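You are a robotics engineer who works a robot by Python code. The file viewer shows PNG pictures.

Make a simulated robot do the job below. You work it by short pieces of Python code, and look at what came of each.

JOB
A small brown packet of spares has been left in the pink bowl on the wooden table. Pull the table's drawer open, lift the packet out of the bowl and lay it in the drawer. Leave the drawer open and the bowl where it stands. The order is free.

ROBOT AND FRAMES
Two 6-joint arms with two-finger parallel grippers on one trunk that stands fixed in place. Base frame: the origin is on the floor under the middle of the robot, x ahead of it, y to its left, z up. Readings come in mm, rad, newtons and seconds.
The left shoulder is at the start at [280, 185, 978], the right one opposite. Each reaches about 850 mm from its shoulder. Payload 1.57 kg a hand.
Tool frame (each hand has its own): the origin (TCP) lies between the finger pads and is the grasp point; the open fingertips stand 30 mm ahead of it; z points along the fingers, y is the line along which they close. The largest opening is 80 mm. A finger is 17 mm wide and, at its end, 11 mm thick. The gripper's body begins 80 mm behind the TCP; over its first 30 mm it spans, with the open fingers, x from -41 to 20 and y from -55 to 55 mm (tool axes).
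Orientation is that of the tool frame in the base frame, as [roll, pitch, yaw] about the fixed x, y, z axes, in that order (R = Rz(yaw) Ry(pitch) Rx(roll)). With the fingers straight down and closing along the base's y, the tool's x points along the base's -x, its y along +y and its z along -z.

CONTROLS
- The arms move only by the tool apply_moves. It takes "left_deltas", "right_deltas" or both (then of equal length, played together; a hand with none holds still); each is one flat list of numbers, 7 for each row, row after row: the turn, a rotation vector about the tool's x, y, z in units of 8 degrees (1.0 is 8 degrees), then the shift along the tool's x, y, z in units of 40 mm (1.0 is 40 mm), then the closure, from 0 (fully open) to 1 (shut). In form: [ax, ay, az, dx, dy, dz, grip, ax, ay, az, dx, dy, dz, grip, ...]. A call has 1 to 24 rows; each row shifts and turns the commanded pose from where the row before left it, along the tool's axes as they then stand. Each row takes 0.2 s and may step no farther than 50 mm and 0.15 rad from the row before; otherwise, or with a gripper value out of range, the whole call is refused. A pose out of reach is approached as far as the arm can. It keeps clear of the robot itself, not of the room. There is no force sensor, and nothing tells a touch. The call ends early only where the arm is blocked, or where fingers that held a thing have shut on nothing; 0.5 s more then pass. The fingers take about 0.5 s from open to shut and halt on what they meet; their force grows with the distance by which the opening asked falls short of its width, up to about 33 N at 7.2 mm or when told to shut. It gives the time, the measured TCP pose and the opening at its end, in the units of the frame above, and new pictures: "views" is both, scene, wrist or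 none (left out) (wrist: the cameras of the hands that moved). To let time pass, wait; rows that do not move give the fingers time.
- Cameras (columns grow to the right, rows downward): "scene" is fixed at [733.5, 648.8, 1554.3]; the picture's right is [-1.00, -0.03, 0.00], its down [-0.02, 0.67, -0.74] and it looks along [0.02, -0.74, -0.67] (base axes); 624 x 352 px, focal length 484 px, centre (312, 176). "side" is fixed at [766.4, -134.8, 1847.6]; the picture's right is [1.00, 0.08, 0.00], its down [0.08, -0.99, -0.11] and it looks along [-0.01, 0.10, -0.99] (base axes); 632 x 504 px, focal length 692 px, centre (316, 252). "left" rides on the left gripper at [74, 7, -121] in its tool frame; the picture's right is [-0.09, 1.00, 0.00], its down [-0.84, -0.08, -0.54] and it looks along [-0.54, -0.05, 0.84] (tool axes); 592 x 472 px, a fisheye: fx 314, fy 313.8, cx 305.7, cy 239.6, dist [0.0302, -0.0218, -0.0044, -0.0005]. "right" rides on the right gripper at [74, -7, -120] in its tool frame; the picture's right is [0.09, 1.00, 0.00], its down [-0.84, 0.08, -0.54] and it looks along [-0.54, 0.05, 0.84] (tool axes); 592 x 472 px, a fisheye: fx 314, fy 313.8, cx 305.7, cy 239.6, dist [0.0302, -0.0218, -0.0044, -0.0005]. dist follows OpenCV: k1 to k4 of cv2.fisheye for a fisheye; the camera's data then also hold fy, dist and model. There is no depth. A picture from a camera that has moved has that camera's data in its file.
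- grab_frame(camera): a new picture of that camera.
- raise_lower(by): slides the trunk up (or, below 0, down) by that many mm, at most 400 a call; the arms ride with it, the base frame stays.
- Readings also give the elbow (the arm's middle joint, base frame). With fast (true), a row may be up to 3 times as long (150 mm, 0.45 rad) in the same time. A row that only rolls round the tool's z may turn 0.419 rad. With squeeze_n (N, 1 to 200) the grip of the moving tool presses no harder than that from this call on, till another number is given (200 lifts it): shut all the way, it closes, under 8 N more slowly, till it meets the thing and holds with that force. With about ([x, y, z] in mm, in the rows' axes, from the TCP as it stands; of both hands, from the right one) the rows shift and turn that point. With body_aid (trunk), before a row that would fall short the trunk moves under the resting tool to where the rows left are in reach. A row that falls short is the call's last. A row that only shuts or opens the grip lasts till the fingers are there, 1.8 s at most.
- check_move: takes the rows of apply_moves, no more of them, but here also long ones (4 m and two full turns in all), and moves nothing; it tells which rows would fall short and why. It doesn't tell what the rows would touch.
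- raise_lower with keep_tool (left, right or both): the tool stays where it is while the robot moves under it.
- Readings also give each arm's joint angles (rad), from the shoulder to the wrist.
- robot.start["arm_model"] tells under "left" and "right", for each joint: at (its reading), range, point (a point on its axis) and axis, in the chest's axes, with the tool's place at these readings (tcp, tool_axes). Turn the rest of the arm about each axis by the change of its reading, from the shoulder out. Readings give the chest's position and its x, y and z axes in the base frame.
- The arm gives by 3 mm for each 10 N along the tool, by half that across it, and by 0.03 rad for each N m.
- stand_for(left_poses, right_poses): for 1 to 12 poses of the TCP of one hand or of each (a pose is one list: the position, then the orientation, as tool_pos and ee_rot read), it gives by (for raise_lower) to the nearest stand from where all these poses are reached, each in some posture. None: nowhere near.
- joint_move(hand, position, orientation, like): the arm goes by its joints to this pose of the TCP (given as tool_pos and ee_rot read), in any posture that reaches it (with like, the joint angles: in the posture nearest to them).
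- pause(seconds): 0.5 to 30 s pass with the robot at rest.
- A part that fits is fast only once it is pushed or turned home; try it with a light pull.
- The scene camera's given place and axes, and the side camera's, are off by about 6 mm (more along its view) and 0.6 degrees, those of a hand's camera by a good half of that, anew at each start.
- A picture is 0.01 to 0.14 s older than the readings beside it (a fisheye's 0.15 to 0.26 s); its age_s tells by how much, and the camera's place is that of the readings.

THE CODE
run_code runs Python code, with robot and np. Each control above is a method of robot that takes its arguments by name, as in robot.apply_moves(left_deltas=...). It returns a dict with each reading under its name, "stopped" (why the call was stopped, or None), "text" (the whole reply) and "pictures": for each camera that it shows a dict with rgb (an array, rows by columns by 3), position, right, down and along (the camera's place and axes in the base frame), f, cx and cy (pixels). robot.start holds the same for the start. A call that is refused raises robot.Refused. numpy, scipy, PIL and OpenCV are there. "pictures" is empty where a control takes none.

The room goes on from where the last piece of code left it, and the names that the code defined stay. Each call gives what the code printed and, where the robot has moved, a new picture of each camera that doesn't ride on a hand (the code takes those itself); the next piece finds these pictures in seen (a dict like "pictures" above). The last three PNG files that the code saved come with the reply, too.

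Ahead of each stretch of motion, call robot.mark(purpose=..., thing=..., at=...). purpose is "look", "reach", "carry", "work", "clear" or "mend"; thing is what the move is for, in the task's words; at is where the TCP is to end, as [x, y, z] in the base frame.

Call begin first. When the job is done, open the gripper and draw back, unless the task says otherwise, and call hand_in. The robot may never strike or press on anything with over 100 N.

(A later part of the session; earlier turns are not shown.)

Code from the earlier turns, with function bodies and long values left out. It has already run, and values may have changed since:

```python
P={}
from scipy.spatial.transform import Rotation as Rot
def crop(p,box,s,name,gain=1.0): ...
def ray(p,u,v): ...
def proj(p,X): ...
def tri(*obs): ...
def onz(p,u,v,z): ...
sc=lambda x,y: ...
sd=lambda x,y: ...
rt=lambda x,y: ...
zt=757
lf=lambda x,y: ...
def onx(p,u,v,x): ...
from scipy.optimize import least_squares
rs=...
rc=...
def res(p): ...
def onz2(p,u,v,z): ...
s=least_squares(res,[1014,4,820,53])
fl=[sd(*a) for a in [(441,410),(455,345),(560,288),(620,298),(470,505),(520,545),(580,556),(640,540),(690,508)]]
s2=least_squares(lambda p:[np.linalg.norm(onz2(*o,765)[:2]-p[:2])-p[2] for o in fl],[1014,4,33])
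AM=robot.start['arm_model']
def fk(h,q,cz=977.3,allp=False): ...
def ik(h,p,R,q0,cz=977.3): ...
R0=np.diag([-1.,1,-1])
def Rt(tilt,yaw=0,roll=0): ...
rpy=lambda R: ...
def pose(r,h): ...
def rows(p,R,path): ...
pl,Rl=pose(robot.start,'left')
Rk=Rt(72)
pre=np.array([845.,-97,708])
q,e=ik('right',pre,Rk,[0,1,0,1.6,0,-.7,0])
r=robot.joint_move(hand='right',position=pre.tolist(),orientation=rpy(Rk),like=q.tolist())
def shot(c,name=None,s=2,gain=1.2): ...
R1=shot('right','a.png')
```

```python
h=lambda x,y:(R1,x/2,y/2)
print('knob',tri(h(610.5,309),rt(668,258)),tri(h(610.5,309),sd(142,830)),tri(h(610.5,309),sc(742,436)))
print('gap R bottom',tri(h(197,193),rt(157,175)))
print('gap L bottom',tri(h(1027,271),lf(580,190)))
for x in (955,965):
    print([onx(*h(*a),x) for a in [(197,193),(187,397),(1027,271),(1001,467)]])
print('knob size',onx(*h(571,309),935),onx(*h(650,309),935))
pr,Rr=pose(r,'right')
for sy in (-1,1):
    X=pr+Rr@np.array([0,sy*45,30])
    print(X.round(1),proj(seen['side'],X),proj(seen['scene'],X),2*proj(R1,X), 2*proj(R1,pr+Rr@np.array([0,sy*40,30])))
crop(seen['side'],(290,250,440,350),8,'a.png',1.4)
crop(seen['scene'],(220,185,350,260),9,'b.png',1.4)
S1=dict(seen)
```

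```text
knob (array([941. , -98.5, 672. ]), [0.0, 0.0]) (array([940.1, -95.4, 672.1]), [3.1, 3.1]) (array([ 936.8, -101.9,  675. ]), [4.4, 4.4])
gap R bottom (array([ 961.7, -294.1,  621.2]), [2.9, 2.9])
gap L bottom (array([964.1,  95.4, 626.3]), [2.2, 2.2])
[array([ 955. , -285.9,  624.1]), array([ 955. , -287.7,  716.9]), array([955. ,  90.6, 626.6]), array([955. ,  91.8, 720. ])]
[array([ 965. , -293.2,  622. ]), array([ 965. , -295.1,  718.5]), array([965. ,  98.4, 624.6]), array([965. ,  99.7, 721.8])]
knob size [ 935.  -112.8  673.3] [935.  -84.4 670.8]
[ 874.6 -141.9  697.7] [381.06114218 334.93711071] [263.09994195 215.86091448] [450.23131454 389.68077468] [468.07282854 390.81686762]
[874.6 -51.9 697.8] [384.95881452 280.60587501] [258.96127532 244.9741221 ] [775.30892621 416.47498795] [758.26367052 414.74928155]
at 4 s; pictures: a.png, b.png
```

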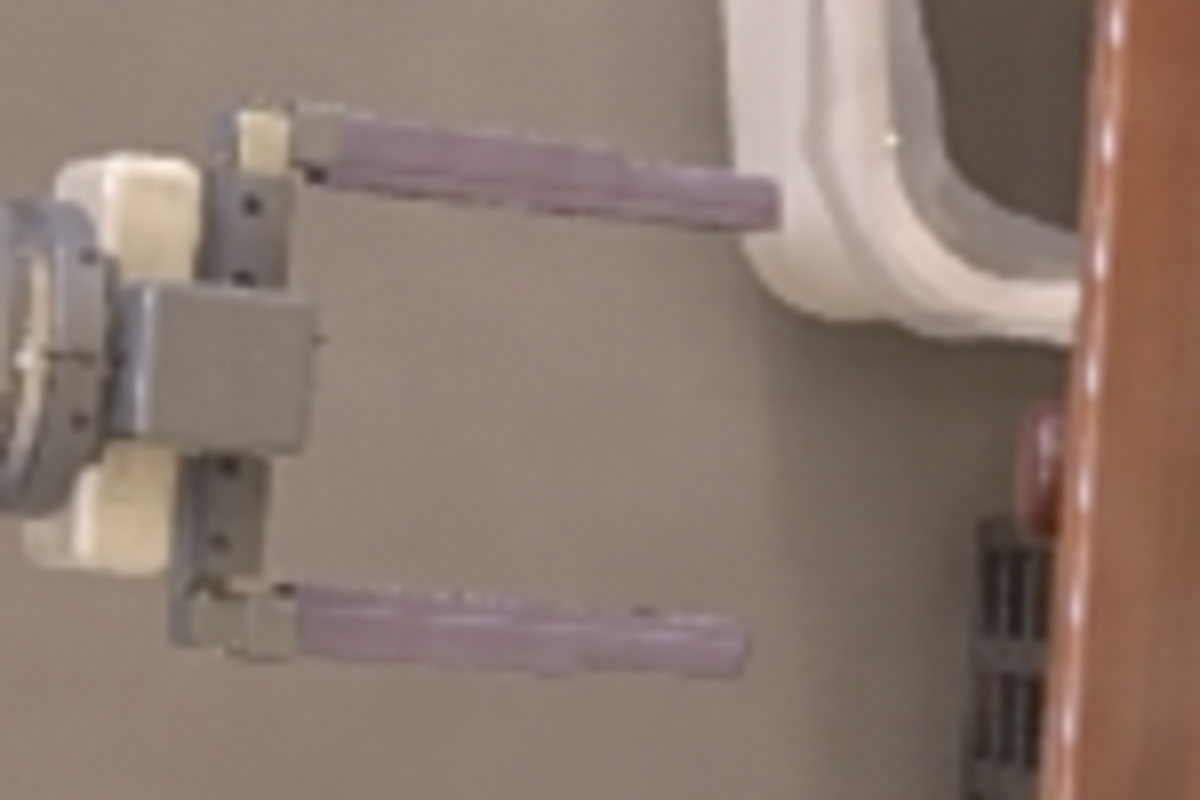

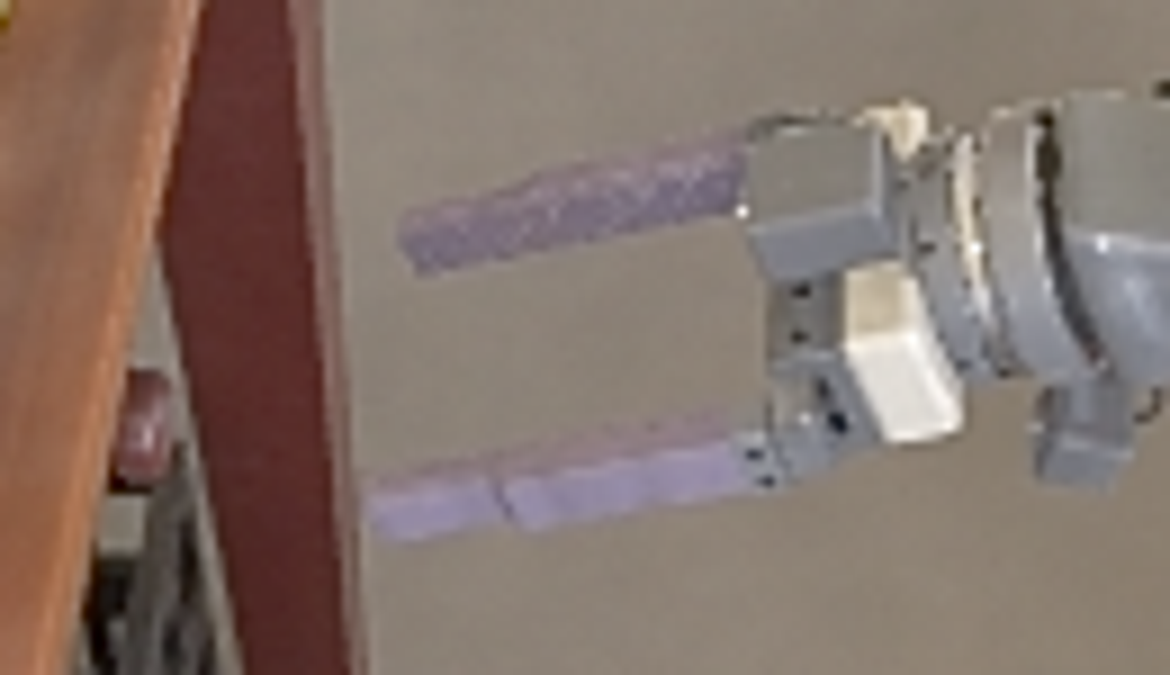

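```python
def corr(p,c):
    p=dict(p); d={'side':(2.2,-4.8),'scene':(2.1,-3.2)}[c]; p['cx']+=d[0];p['cy']+=d[1];return p
P0=dict(P);P['side']=corr(P0['side'],'side');P['scene']=corr(P0['scene'],'scene')
print(tri(sc(742,436),sd(142,830),h(610.5,309)))
from scipy.spatial.transform import Slerp
def line(p,R,g,p2,R2,g2,n,ease=True):
    sl=Slerp([0,1],Rot.from_matrix([R,R2]));o=[]
    for i in range(1,n+1):
        s=i/n
        if ease: s=0.5*s+0.5*(3*s*s-2*s**3)
        o.append((p+(p2-p)*s,sl(min(s,1)).as_matrix(),g+(g2-g)*s))
    return o
pk=np.array([923.,-99,677.5])
robot.mark(purpose='reach',thing="the table's drawer knob",at=pk.tolist())
r=robot.apply_moves(right_deltas=rows(pr,Rr,line(pr,Rr,0,pk,Rk,0.42,5)))
print(r['text'])
R2=shot('right','a.png')
s_=shot('side');crop(s_,(330,260,450,350),8,'b.png',1.4)
s_=shot('scene');crop(s_,(210,200,310,270),9,'c.png',1.4)
```

```text
(array([939.3, -99.6, 672.2]), [2.5, 2.7, 1.1])
t: 5.5
left_tool_pos: [579.1, 174.4, 1089.7]
left_ee_rot: [3.14, -0.002, -3.141]
left_opening: 79.8
left_joint angles: [-0.031, -0.091, 0.0, 1.763, 0.0, 1.47, 0.031]
left_elbow: [285.8, 183.3, 1308.7]
right_tool_pos: [921.3, -99.0, 678.6]
right_ee_rot: [3.136, 1.259, 3.132]
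right_opening: 46.0
right_joint angles: [-0.199, 1.333, 0.0, 1.55, 0.227, -1.005, -0.058]
right_elbow: [604.0, -116.2, 1023.1]
right joints allow a turn about the tool's z of: [2.967, -2.793]
trunk travel left (down, up): [-573.0, 417.0]
chest position: [280.0, -0.2, 977.3]
chest axes: [[1.0, 0.0, -0.0001], [0.0, 1.0, 0.0], [0.0001, 0.0, 1.0]]
at 6 s; pictures: scene, side, a.png, b.png, c.png
```

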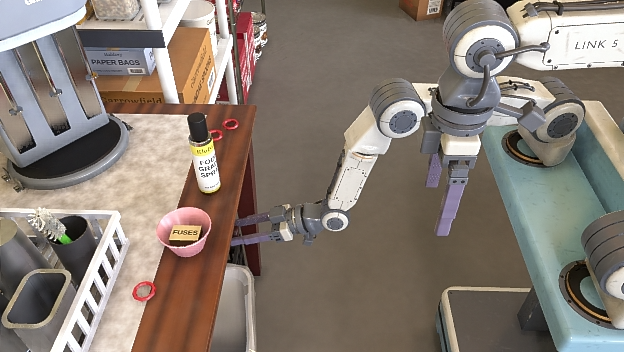

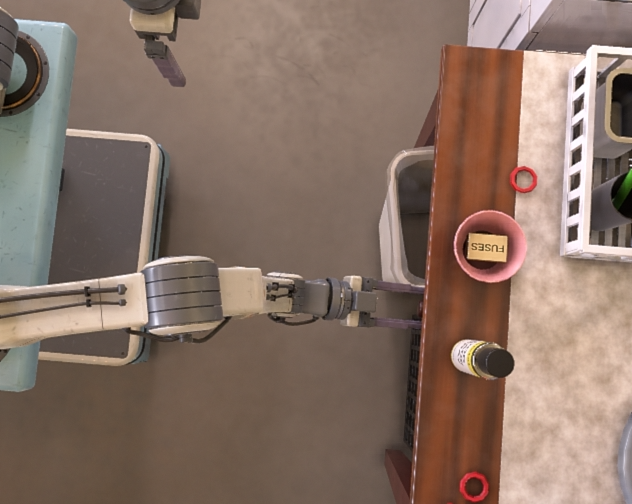

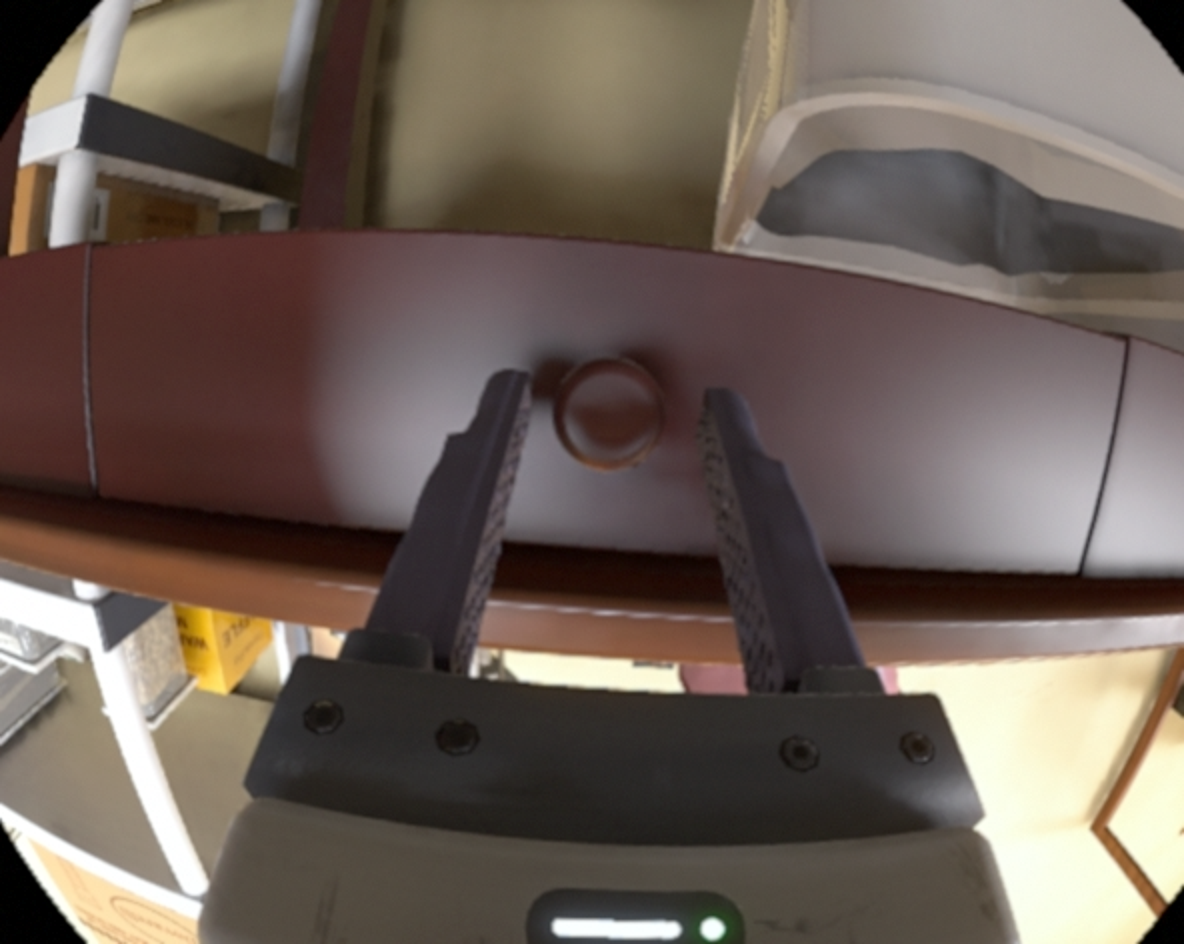

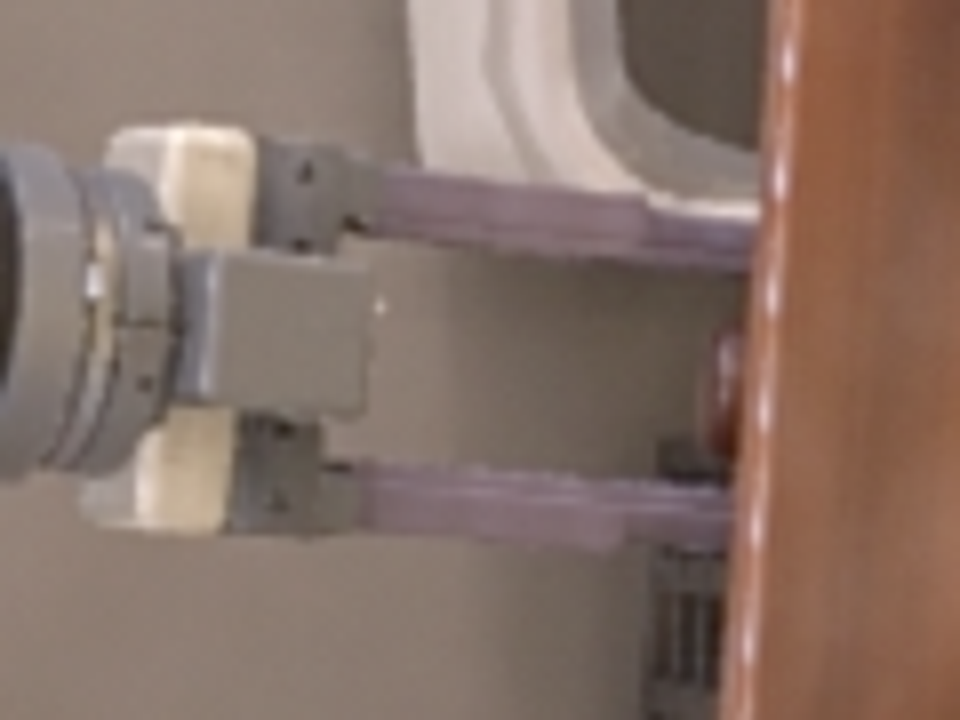

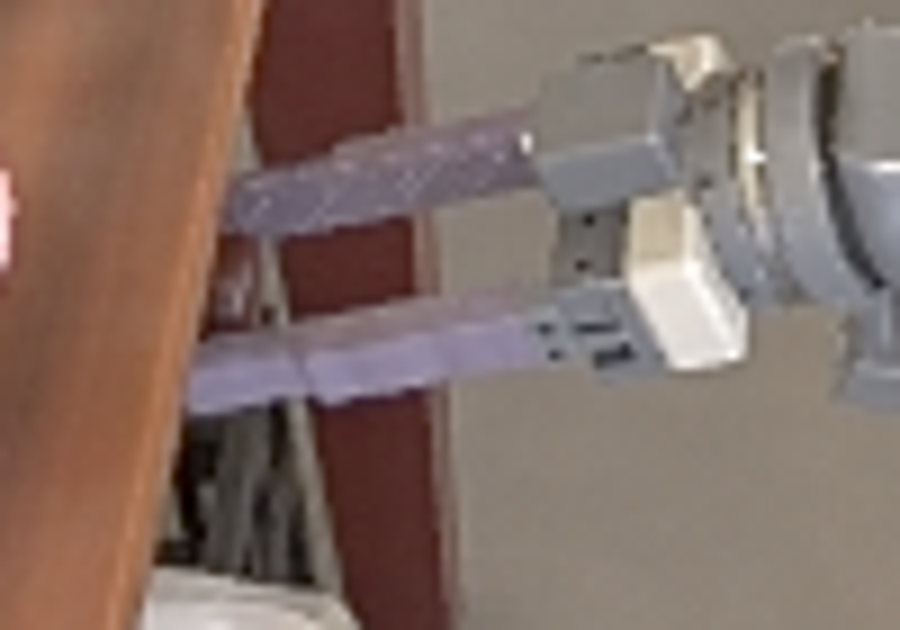

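```python
h2=lambda x,y:(R2,x/2,y/2)
K,_=tri(h(610.5,309),h2(608.5,412));print(K,_)
pr,Rr=pose(r,'right');print(Rr.T@(K-pr))
print(tri(h(197,193),h2(91,243)),tri(h(187,397),h2(96,497)),tri(h(1027,271),h2(1128,337)),tri(h(1001,467),h2(1081,574)))
print('edge side',onz(*sd(232,20),748),onz(*sd(170,980),748),onz(P['side'],444,47,748),onz(P['side'],412.5,500,748))
print('edge scene',onz(P['scene'],150+425/4,80+101/4,748),onz(*sc(800,0),748),onz(*sc(600,975),748))
print('ring',tri(sc(100,848),(P['side'],523.5,179.5)))
```

```text
[950.9 -99.2 671.9] [1.0, 1.0]
[-2.70357546 -0.08511162 30.22868564]
(array([ 978.3, -302.6,  619.9]), [0.6, 0.6]) (array([ 977.4, -303.8,  721. ]), [0.6, 0.6]) (array([985.6, 114.3, 621. ]), [0.4, 0.4]) (array([983.7, 114. , 725.6]), [0.6, 0.6])
edge side [934.2  84.  748. ] [ 934.3 -136.   748. ] [936.4 328.6 748. ] [ 933.3 -396.6  748. ]
edge scene [ 936.8 -519.2  748. ] [ 933.3 -237.6  748. ] [933.9 154.7 748. ]
ring (array([1079.6,  118.2,  746.8]), [1.1, 1.1])
at 6 s; pictures: none, as the robot has not moved
```

```python
pk2=pk+np.array([3,-2,0.])
r=robot.apply_moves(right_deltas=rows(pk,Rk,[(pk2,Rk,0.5),(pk2,Rk,1.0)]))
print(r['right_tool_pos'],r['right_ee_rot'],r['right_opening'],r['stopped'])
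if 20<r['right_opening']<34:
    pk3=pk2+np.array([-160,0.5,0])
    robot.mark(purpose='work',thing="the table's drawer",at=pk3.tolist())
    r=robot.apply_moves(right_deltas=rows(pk2,Rk,line(pk2,Rk,1,pk3,Rk,1,12)))
    print(r['text'])
R3=shot('right','a.png')
```

```text
[924.6, -100.4, 679.9] [3.134, 1.257, 3.132] 29.3 None
t: 9.2
left_tool_pos: [579.1, 174.4, 1089.6]
left_ee_rot: [3.14, -0.002, -3.141]
left_opening: 79.8
left_joint angles: [-0.031, -0.091, 0.0, 1.763, 0.0, 1.47, 0.031]
left_elbow: [285.8, 183.3, 1308.7]
right_tool_pos: [765.8, -100.6, 679.4]
right_ee_rot: [3.13, 1.263, 3.133]
right_opening: 29.3
right_joint angles: [-0.298, 1.281, 0.0, 2.122, 0.279, -1.513, 0.079]
right_elbow: [591.8, -90.9, 1037.1]
right joints allow a turn about the tool's z of: [2.793, -2.967]
trunk travel left (down, up): [-573.0, 417.0]
chest position: [280.0, -0.2, 977.3]
chest axes: [[1.0, -0.0001, -0.0001], [0.0001, 1.0, 0.0], [0.0001, 0.0, 1.0]]
at 9 s; pictures: scene, side, a.png
```

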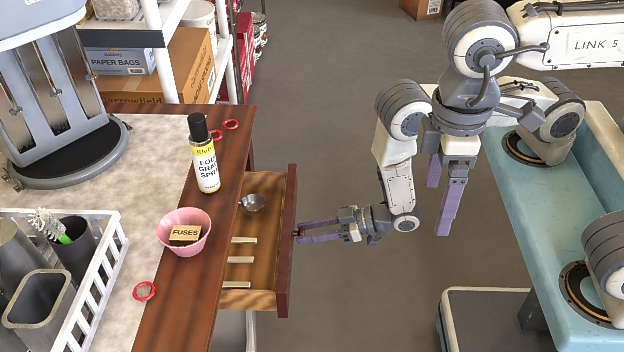

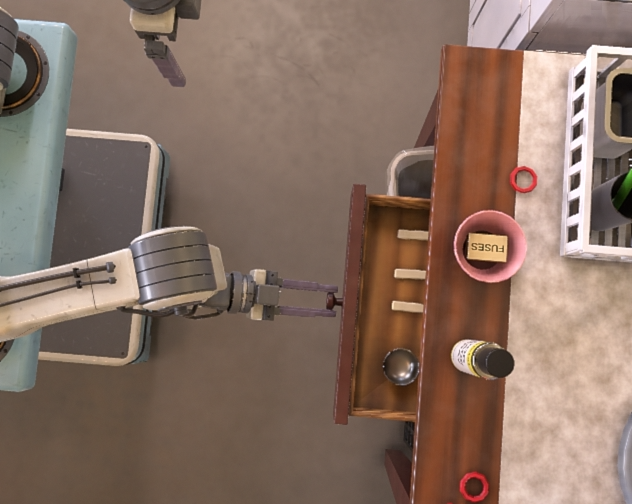

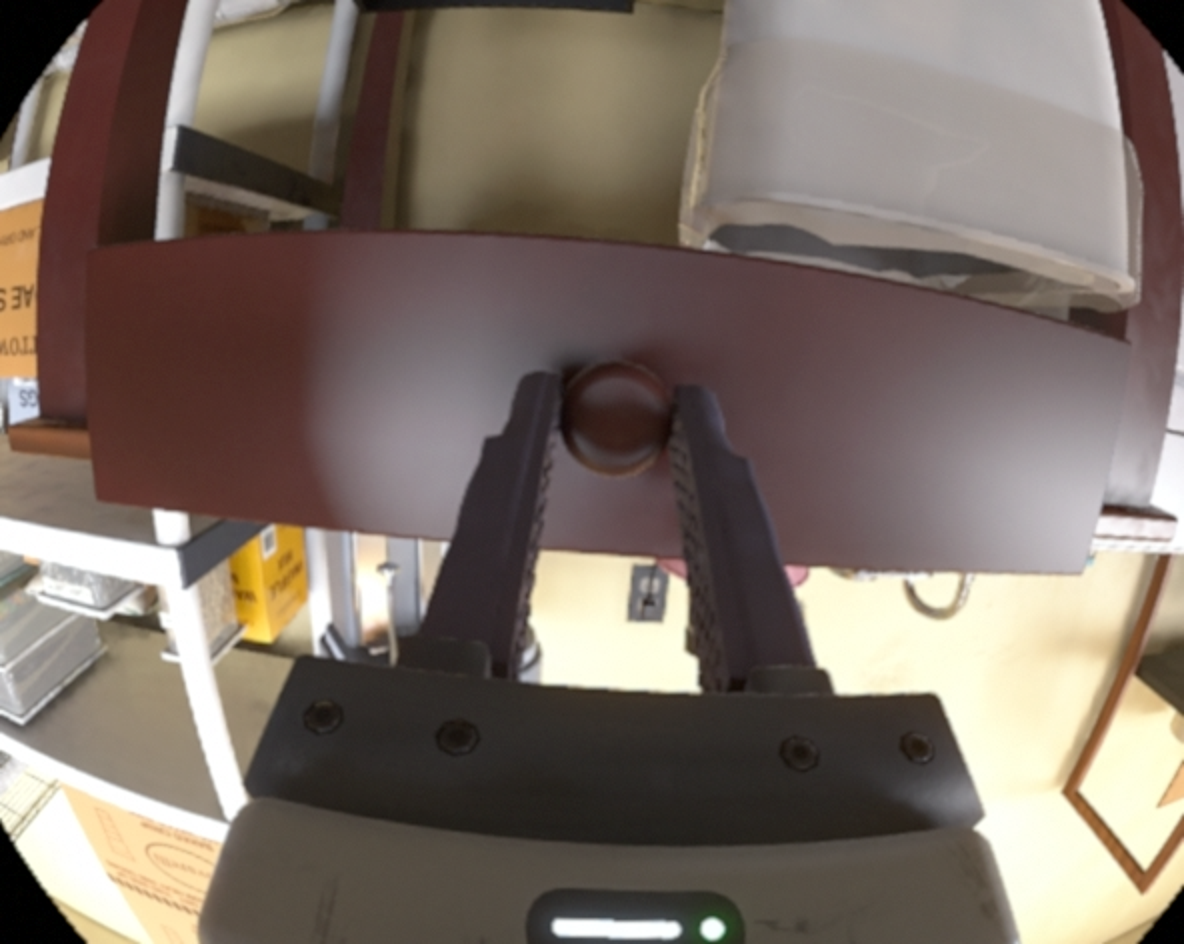

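```python
for d in (60,90,120,150):
    print(d,robot.check_move(right_deltas=rows(pk3,Rk,[(pk3+np.array([-d,0,0]),Rk,1)]))['text'],ik('right',pk3+np.array([-d,0,0]),Rk,r['right_joint angles'])[0].round(2))
pk4=pk3+np.array([-70,0,0])
robot.mark(purpose='work',thing="the table's drawer",at=pk4.tolist())
r=robot.apply_moves(right_deltas=rows(pk3,Rk,line(pk3,Rk,1,pk4,Rk,1,7)))
print(r['text'])
R3=shot('right','a.png')
s_=shot('side');crop(s_,(260,170,460,440),4,'b.png',1.4)
s2_=shot('scene');crop(s2_,(200,150,360,330),6,'c.png',1.4)
```

```text
60 every row is in reach [-0.38  1.32  0.    2.28  0.36 -1.69  0.17]
90 every row is in reach [-0.44  1.36  0.    2.35  0.42 -1.78  0.24]
120 every row is in reach [-0.51  1.41  0.    2.42  0.5  -1.86  0.33]
150 every row is in reach [-0.61  1.46  0.    2.47  0.61 -1.91  0.44]
t: 11.1
left_tool_pos: [579.2, 174.4, 1089.6]
left_ee_rot: [3.14, -0.002, 3.141]
left_opening: 79.8
left_joint angles: [-0.033, -0.091, 0.0, 1.763, 0.0, 1.47, 0.031]
left_elbow: [285.8, 183.3, 1308.7]
right_tool_pos: [696.3, -100.7, 678.6]
right_ee_rot: [3.127, 1.261, 3.133]
right_opening: 29.3
right_joint angles: [-0.391, 1.337, 0.0, 2.307, 0.37, -1.731, 0.188]
right_elbow: [585.3, -57.8, 1021.4]
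right joints allow a turn about the tool's z of: [2.793, -3.142]
trunk travel left (down, up): [-573.0, 417.0]
chest position: [280.0, -0.1, 977.3]
chest axes: [[1.0, -0.0001, -0.0001], [0.0001, 1.0, -0.0001], [0.0001, 0.0001, 1.0]]
at 11 s; pictures: scene, side, a.png, b.png, c.png
```

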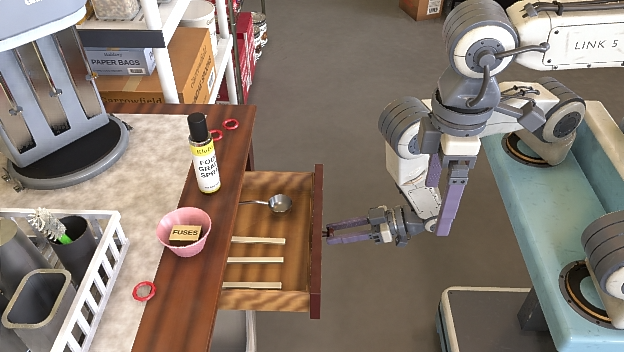

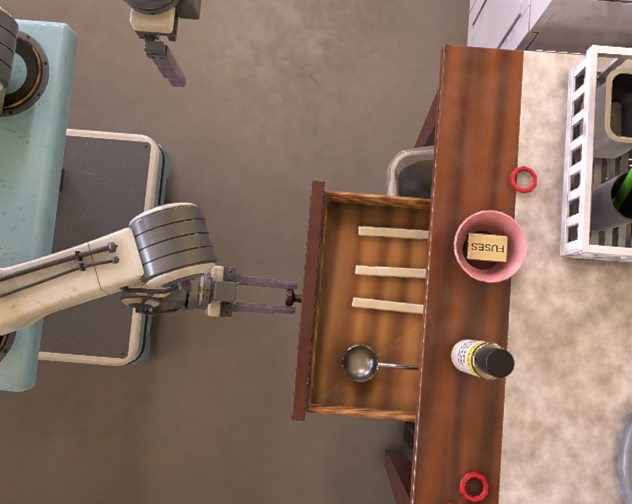

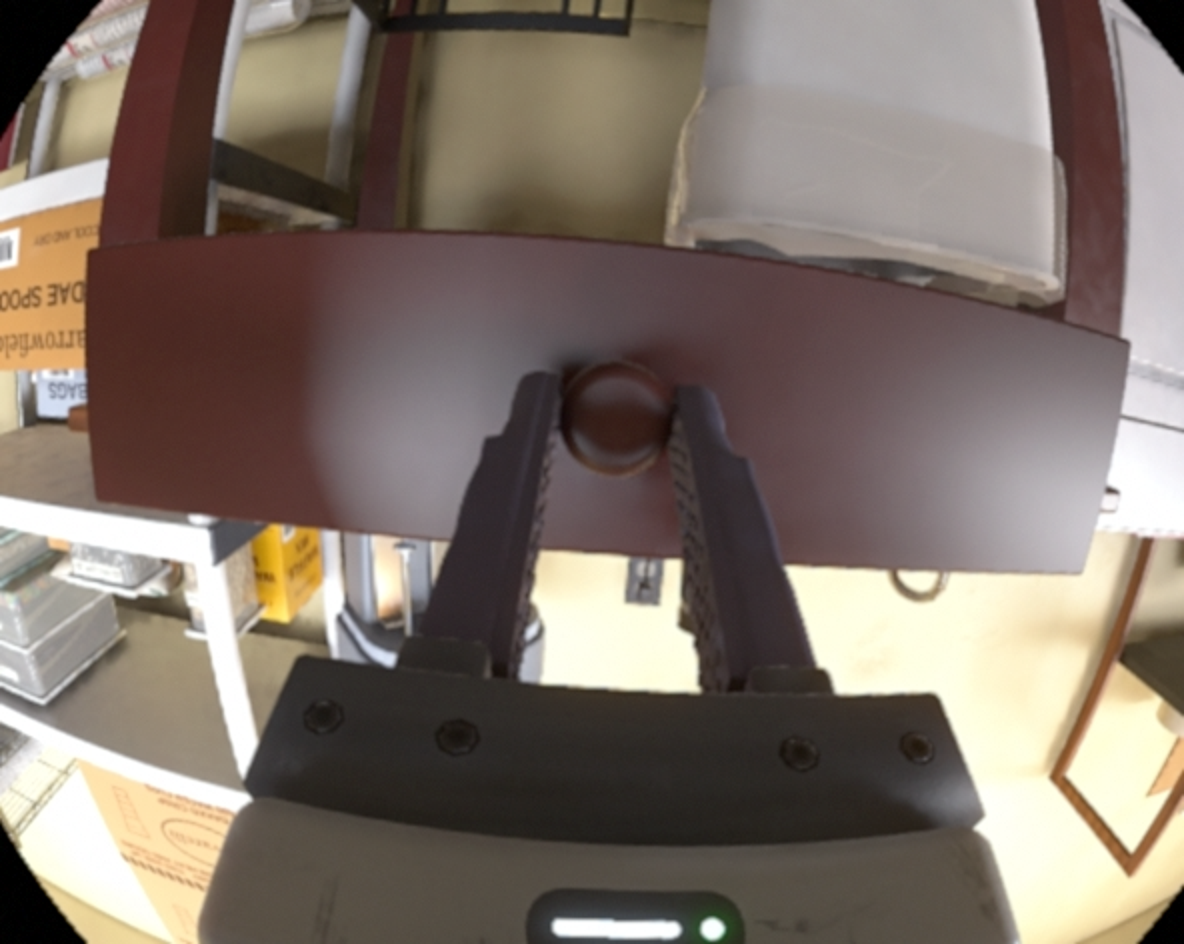

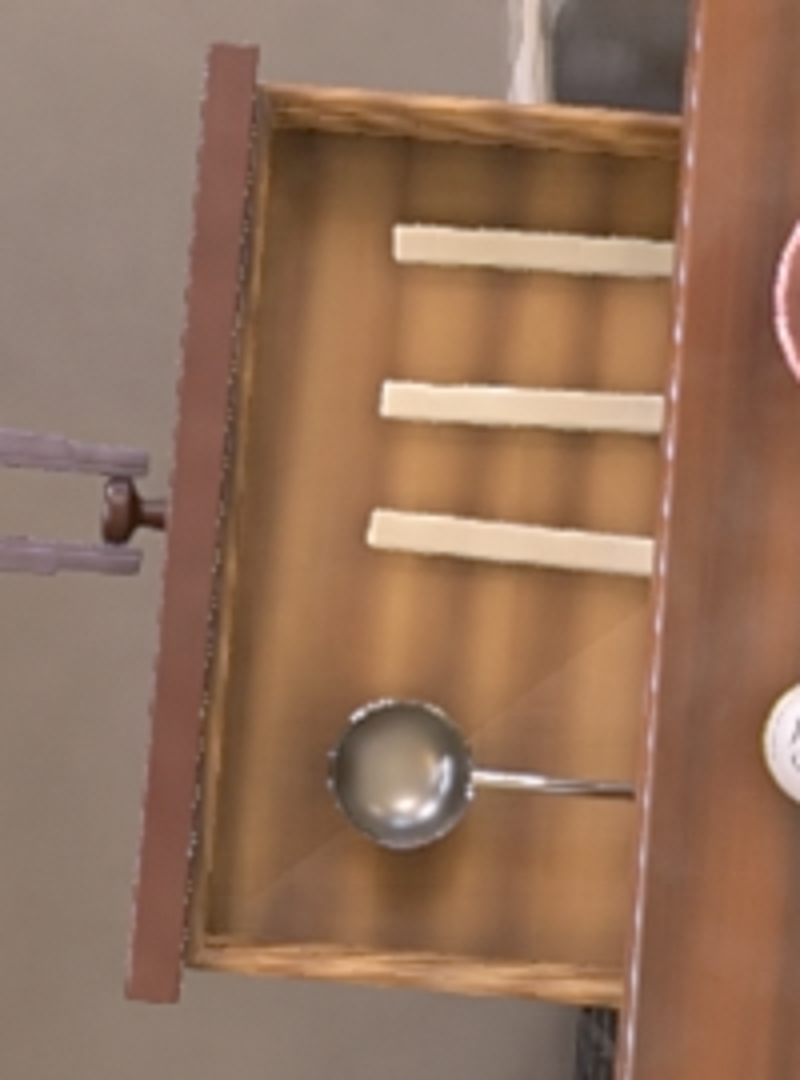

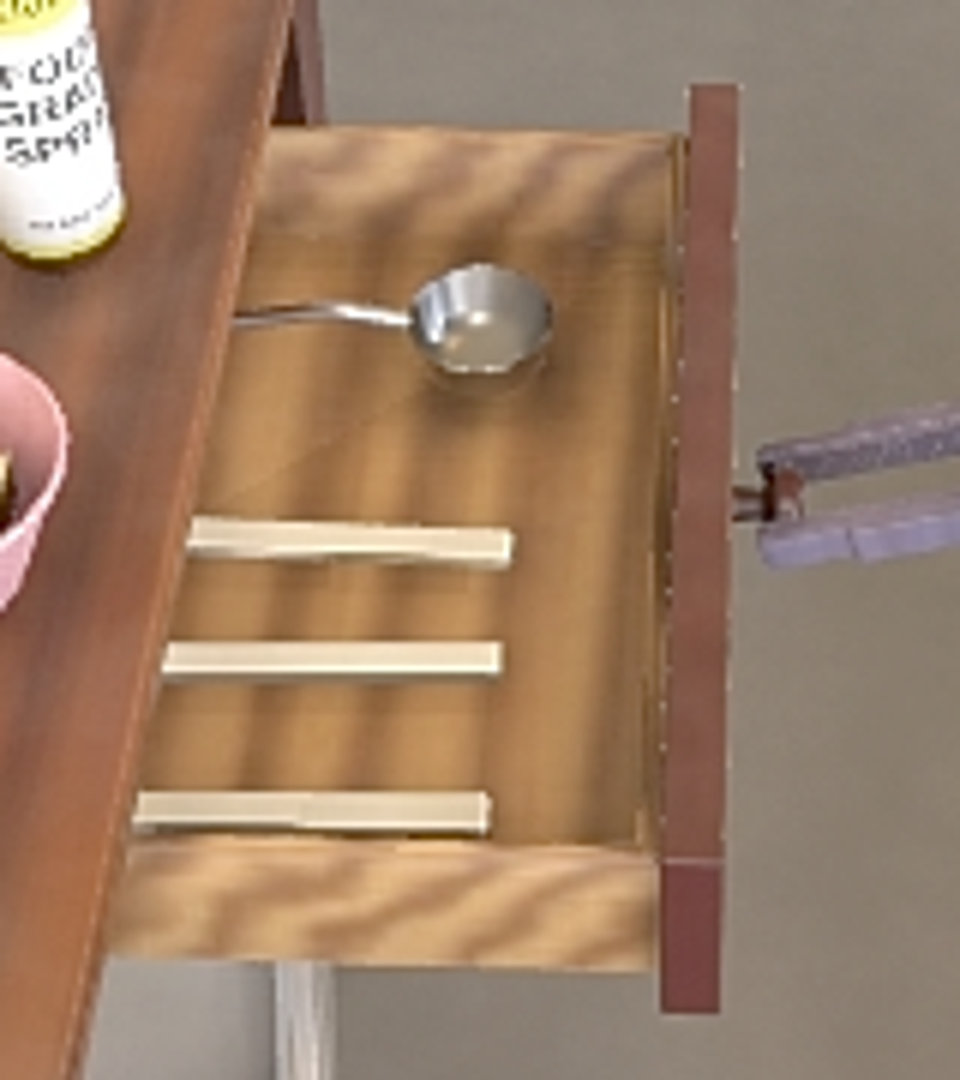

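```python
D_sd=corr(s_,'side');D_sc=corr(s2_,'scene')
a=lambda x,y:(D_sd,260+x/4,170+y/4)
b=lambda x,y:(D_sc,200+x/6,150+y/6)
print('front panel top',tri(a(208,43),b(724,860)),tri(a(259,46),b(660,860)),tri(a(126,998),b(738,85)),tri(a(179,1002),b(690,85)))
print('box top corner',tri(a(262,85),b(657,853)),tri(a(188,968),b(686,133)))
print('floor corner R',tri(a(208,935),b(664,240)))
print('handles',tri(a(394,243),b(490,810)),tri(a(381,398),b(502,657)),tri(a(369,527),b(512,547)))
print('ladle',tri(a(401,774),b(481,318)),tri(a(633,790),b(232,322)))
print([onz(*a(*u),640) for u in [(368,546),(652,577),(401,700),(475,770),(633,783),(240,600),(275,130)]])
print('packet corners')
PC=[tri(sc(309,384),sd(744,505)),tri(sc(502,391),sd(473,484)),tri(sc(474,497),sd(484,300)),tri(sc(273,490),sd(754,320))];print(PC)
rs=[sd(*u) for u in [(378,380),(420,245),(520,166),(635,141),(760,175),(850,260),(888,395),(850,530),(770,612),(640,651),(510,618),(415,525)]]
rc=[sc(*u) for u in [(183,430),(215,350),(300,285),(420,258),(510,280),(568,370),(545,440),(480,505),(400,538),(330,545),(250,530),(200,485)]]
s=least_squares(res,[1014,4,820,53]);print('rim',s.x,np.round(s.fun,1))
crop(s2_,(390,60,520,250),6,'a.png',1.4)
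crop(s2_,(310,180,450,270),8,'b.png',1.4)
crop(S1['scene'],(250,170,400,260),8,'c.png',1.4)
```

```text
front panel top (array([737. ,  93.9, 718. ]), [0.3, 0.3]) (array([758.3,  94.4, 717.8]), [0.2, 0.2]) (array([ 737.5, -294.5,  722.3]), [0.7, 0.7]) (array([ 758.5, -294.4,  721.8]), [0.6, 0.6])
box top corner (array([760.4,  81.1, 701.9]), [0.6, 0.6]) (array([ 760.4, -283.3,  703.7]), [0.1, 0.1])
floor corner R (array([ 768.7, -276.4,  645.1]), [1.4, 1.4])
handles (array([824. ,  26.6, 645.3]), [0.0, 0.0]) (array([824. , -41.7, 647.7]), [0.6, 0.6]) (array([823.7, -97.8, 646. ]), [1.2, 1.2])
ladle (array([ 843.6, -200.6,  671.2]), [1.0, 1.0]) (array([ 945.5, -199.1,  666.9]), [4.8, 4.8])
[array([ 823. , -105.9,  640. ]), array([ 946.8, -109.2,  640. ]), array([ 842.2, -170.9,  640. ]), array([ 876.2, -198.1,  640. ]), array([ 944.5, -198. ,  640. ]), array([ 769.4, -133.7,  640. ]), array([768.1,  73.2, 640. ])]
packet corners
[(array([1048.7,  -21.9,  783.5]), [0.5, 0.5]), (array([989.7, -21.9, 782.2]), [1.1, 1.1]), (array([989.7,  19.1, 782.2]), [1.0, 1.0]), (array([1048.9,   19.3,  783.5]), [0.7, 0.7])]
rim [1019.02508734   -1.56111626  802.42960511   55.51968638] [ 1.   1.3 -0.  -0.2 -0.2 -0.4 -1.4 -1.6 -0.8  0.4  1.3  1.3  1.1  0.5
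  0.1  0.1 -0.3 -1.5 -2.1 -0.9 -0.3  0.1  1.5  0.9]
at 11 s; pictures: a.png, b.png, c.png
```

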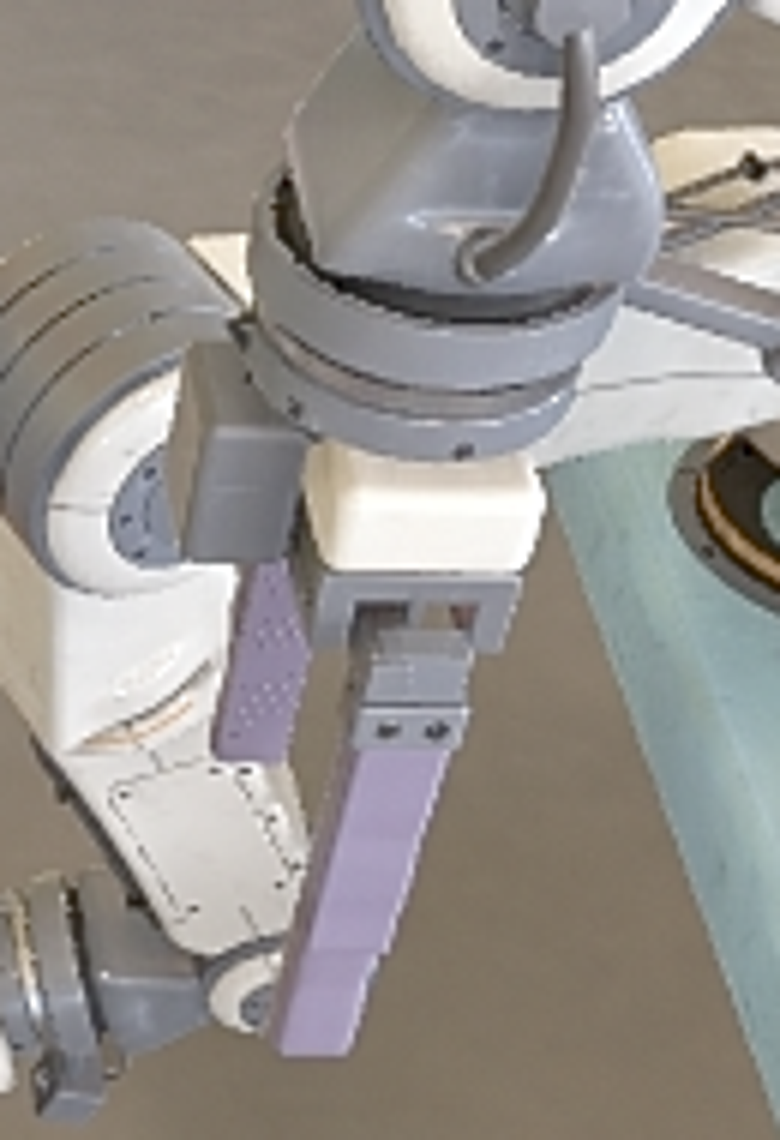

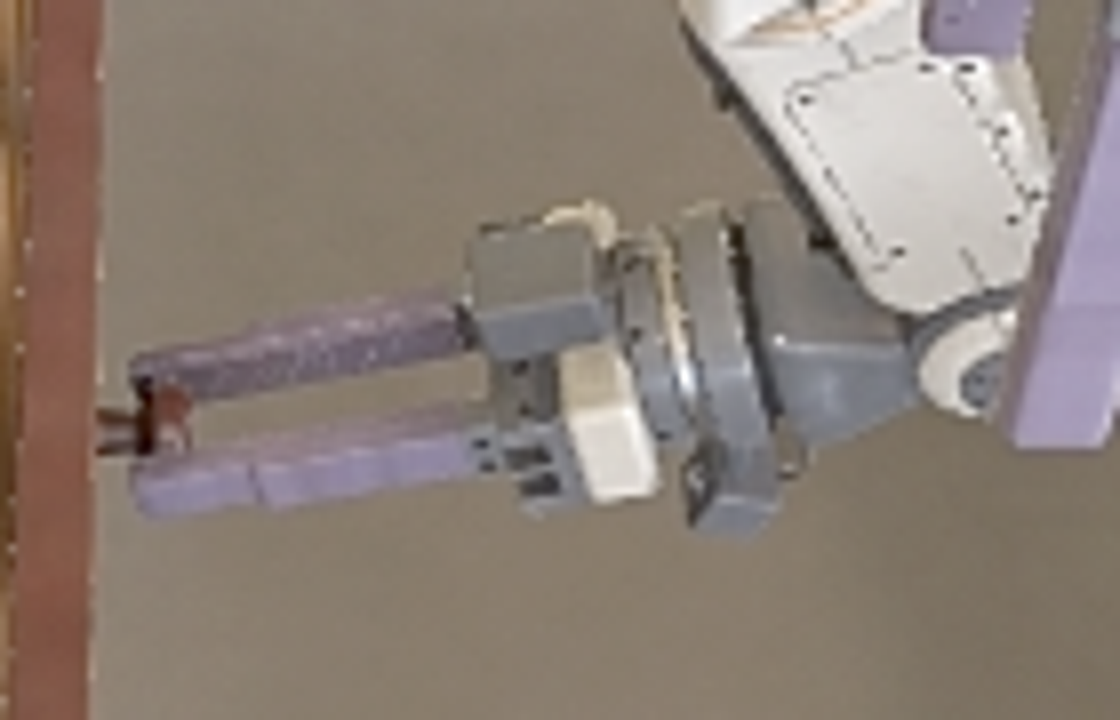

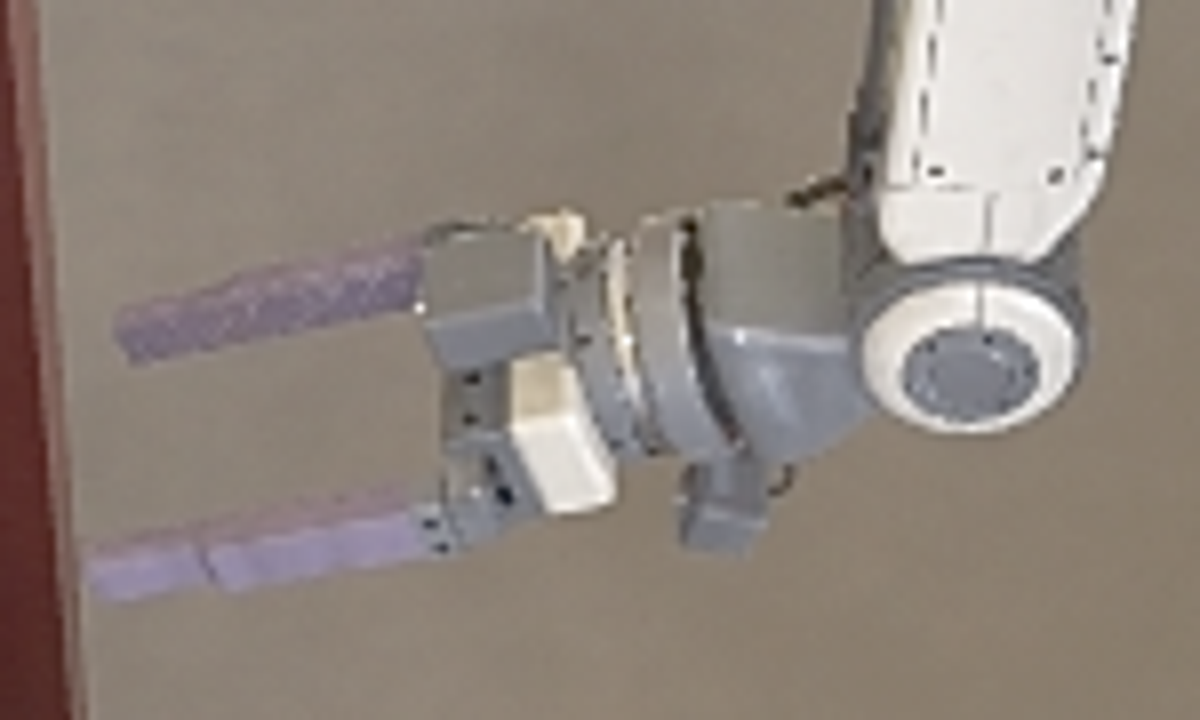

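```python
pk5=pk4+np.array([-50,0,0])
robot.mark(purpose='work',thing="the table's drawer",at=pk5.tolist())
r=robot.apply_moves(right_deltas=rows(pk4,Rk,line(pk4,Rk,1,pk5,Rk,1,7)),squeeze_n=18)
print(r['text'])
R3=shot('right','a.png')
s_=shot('side');crop(s_,(240,170,460,440),4,'b.png',1.4)
s2_=shot('scene');crop(s2_,(200,150,380,330),6,'c.png',1.4)
```

```text
t: 13.0
left_tool_pos: [579.1, 174.4, 1089.7]
left_ee_rot: [3.14, -0.002, 3.141]
left_opening: 79.8
left_joint angles: [-0.033, -0.091, 0.0, 1.763, 0.0, 1.47, 0.031]
left_elbow: [285.8, 183.3, 1308.7]
right_tool_pos: [646.1, -100.0, 678.5]
right_ee_rot: [3.137, 1.263, 3.137]
right_opening: 30.0
right_joint angles: [-0.508, 1.41, 0.0, 2.416, 0.506, -1.866, 0.328]
right_elbow: [569.4, -23.5, 997.9]
right joints allow a turn about the tool's z of: [2.618, -3.316]
trunk travel left (down, up): [-573.0, 417.0]
chest position: [280.0, -0.1, 977.3]
chest axes: [[1.0, 0.0, -0.0001], [0.0, 1.0, -0.0001], [0.0001, 0.0001, 1.0]]
at 13 s; pictures: scene, side, a.png, b.png, c.png
```

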